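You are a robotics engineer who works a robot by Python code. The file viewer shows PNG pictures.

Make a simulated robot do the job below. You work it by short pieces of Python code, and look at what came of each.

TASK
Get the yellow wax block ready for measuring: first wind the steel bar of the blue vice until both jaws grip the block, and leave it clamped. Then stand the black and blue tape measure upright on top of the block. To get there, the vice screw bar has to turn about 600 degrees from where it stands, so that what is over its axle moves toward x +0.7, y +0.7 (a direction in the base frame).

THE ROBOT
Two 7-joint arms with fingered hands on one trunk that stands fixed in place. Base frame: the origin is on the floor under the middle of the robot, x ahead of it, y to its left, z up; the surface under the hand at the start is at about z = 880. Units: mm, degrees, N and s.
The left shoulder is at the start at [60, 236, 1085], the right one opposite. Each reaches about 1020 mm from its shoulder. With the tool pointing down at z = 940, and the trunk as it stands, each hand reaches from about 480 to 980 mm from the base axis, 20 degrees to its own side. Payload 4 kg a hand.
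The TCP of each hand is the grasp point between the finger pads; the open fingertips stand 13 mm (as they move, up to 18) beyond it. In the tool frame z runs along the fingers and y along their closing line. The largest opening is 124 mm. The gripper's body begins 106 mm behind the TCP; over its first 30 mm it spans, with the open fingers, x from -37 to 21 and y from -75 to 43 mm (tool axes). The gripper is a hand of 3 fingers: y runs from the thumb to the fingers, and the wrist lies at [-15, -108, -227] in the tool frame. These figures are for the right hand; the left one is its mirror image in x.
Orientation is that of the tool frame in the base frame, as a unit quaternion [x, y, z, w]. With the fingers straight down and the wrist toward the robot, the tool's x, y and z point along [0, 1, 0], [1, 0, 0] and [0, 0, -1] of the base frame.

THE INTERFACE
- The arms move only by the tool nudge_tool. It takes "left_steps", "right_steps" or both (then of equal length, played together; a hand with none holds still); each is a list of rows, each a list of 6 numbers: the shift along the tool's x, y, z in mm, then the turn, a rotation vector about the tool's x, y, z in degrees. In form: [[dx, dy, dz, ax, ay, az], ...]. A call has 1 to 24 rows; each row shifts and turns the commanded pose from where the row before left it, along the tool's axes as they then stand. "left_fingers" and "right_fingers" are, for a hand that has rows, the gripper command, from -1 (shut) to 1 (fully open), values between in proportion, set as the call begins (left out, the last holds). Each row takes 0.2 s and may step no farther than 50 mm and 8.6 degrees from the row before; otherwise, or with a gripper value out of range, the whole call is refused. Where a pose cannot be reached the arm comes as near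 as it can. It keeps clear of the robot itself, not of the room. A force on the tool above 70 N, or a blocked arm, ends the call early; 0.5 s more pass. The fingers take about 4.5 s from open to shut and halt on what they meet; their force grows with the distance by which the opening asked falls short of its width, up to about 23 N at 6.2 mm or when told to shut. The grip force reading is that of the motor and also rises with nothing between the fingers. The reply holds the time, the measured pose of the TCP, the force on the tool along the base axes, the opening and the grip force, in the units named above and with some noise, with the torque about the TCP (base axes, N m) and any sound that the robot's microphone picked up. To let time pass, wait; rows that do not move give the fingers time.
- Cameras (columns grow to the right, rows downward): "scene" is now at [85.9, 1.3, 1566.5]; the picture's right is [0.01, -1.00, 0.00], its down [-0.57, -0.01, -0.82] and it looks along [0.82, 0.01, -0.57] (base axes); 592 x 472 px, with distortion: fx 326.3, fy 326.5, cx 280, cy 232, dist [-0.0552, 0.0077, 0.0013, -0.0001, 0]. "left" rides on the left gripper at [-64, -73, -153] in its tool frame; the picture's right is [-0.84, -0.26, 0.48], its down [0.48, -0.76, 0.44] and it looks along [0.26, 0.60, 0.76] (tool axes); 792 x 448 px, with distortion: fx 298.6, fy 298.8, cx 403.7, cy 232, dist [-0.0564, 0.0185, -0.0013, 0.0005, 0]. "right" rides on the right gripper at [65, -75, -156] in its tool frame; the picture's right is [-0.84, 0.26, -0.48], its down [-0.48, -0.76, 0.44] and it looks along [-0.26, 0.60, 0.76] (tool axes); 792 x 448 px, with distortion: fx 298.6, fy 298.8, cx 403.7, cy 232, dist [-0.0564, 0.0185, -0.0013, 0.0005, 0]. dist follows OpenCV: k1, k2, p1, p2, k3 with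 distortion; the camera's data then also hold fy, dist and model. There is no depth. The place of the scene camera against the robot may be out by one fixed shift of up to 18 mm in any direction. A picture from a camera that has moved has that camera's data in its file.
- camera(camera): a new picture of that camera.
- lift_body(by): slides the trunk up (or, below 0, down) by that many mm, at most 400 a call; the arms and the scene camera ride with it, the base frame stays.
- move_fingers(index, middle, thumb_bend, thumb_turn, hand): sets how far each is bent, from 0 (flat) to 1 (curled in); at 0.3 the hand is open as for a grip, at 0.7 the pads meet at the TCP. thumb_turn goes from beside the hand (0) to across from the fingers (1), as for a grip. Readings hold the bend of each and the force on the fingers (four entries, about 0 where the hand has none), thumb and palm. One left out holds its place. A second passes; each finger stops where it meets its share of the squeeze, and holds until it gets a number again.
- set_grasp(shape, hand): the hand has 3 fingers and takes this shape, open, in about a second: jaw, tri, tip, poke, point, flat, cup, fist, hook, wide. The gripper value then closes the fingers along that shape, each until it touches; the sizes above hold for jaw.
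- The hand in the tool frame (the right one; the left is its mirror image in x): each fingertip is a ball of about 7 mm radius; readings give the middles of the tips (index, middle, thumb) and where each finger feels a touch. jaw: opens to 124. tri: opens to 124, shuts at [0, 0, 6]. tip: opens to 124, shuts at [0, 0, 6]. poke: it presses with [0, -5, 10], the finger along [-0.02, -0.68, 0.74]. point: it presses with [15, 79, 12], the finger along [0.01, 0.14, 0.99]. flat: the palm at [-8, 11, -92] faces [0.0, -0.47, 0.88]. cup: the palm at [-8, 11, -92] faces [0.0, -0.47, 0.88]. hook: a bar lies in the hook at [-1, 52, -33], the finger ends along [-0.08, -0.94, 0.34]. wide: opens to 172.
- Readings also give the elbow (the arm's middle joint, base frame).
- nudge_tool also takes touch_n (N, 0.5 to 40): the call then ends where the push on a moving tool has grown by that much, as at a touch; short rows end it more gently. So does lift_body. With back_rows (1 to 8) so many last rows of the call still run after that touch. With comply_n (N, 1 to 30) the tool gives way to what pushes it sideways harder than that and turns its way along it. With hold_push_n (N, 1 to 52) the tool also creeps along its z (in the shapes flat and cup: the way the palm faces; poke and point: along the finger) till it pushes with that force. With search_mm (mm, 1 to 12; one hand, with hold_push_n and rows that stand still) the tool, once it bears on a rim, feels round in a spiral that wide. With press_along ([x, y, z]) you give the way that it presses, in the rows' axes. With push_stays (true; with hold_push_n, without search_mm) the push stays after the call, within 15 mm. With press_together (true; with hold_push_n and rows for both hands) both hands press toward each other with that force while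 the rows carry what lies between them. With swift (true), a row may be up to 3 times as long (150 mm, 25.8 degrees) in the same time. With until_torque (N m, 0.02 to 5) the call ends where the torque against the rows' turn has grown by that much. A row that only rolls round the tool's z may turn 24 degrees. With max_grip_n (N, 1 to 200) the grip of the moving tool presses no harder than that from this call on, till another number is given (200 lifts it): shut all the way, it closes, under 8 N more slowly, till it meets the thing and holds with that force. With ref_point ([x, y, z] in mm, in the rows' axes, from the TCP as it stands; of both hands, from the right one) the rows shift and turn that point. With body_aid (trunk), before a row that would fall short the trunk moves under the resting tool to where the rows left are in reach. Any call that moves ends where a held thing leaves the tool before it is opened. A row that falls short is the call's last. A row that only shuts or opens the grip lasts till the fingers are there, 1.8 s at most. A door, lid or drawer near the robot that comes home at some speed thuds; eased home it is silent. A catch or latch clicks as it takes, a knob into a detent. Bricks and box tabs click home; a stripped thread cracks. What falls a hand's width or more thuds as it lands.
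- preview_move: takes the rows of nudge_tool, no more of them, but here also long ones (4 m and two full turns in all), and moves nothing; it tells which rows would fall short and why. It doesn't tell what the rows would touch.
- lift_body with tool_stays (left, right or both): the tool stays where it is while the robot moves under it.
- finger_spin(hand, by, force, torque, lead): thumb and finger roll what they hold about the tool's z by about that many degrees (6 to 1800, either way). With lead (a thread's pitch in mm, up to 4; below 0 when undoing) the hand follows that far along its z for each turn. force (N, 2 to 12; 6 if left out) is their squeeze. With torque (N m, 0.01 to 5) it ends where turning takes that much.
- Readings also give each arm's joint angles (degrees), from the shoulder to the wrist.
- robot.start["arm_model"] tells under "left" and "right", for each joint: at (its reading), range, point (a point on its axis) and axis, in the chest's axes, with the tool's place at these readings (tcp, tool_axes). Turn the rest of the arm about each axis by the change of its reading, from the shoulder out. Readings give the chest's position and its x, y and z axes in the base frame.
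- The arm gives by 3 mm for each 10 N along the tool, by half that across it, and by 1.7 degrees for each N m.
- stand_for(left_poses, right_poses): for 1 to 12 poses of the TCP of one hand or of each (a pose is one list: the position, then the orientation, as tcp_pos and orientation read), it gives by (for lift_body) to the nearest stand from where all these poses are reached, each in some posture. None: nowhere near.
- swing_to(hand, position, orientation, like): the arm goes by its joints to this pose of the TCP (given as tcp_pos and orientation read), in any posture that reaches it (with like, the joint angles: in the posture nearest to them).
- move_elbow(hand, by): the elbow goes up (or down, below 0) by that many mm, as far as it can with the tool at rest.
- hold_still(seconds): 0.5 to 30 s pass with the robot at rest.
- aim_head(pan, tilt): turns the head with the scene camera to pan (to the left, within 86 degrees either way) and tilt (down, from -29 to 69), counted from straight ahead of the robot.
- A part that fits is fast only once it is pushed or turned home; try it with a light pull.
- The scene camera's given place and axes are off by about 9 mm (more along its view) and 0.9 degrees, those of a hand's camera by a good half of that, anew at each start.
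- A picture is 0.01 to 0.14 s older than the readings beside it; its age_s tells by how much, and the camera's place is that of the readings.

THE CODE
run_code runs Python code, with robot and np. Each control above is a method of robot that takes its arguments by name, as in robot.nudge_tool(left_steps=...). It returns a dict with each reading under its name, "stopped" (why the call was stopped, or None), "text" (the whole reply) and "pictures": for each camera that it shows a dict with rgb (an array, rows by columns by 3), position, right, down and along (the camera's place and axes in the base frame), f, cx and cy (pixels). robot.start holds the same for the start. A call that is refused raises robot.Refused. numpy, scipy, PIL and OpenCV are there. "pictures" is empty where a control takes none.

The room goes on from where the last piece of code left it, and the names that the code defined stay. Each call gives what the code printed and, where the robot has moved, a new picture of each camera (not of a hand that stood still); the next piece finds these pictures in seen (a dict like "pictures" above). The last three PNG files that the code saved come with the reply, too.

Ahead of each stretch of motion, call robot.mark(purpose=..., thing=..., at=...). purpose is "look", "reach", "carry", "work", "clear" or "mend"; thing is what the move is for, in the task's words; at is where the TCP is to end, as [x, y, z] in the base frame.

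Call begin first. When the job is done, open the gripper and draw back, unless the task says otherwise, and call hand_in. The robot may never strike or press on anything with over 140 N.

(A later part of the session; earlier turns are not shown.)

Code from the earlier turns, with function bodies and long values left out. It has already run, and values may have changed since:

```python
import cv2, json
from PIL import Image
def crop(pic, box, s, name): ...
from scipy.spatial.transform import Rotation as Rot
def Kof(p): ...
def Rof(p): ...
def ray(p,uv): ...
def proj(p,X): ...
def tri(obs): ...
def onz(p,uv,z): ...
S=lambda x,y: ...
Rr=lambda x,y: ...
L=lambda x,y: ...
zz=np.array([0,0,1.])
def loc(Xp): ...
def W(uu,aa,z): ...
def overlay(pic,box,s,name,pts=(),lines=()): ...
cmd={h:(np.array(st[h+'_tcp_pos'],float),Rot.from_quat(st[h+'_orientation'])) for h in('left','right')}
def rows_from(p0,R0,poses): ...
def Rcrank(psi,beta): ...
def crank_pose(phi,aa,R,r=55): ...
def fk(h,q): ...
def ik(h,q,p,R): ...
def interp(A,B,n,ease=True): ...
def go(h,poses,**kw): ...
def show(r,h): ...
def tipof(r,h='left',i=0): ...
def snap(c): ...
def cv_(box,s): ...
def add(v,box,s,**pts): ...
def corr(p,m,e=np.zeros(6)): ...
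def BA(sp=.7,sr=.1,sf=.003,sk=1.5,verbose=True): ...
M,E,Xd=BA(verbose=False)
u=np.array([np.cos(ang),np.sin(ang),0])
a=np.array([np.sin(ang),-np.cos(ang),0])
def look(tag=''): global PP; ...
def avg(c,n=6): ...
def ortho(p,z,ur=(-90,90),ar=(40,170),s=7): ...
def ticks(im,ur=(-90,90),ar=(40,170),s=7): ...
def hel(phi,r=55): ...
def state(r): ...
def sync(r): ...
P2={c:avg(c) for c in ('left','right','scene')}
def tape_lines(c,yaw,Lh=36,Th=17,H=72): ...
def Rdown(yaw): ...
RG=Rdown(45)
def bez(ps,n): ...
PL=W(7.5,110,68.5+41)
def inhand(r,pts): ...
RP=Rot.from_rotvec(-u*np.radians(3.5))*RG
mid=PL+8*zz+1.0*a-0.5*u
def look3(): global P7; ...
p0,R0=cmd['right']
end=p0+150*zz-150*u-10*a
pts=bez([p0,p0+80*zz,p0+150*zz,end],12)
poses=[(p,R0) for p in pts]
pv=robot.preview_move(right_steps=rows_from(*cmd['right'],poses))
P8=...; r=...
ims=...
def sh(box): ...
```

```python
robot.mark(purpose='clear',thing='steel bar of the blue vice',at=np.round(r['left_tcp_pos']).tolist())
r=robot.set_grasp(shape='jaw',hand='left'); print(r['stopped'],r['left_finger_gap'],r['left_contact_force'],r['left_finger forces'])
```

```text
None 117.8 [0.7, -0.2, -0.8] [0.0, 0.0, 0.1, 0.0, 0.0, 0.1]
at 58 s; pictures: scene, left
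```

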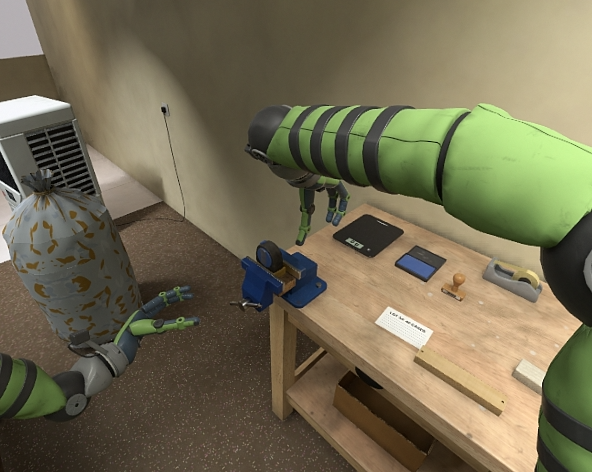

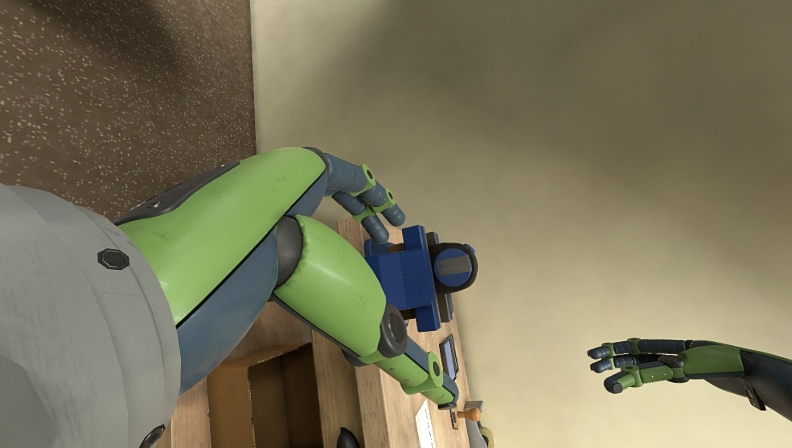

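Request:
hand_in()

```text
Handed in.
```

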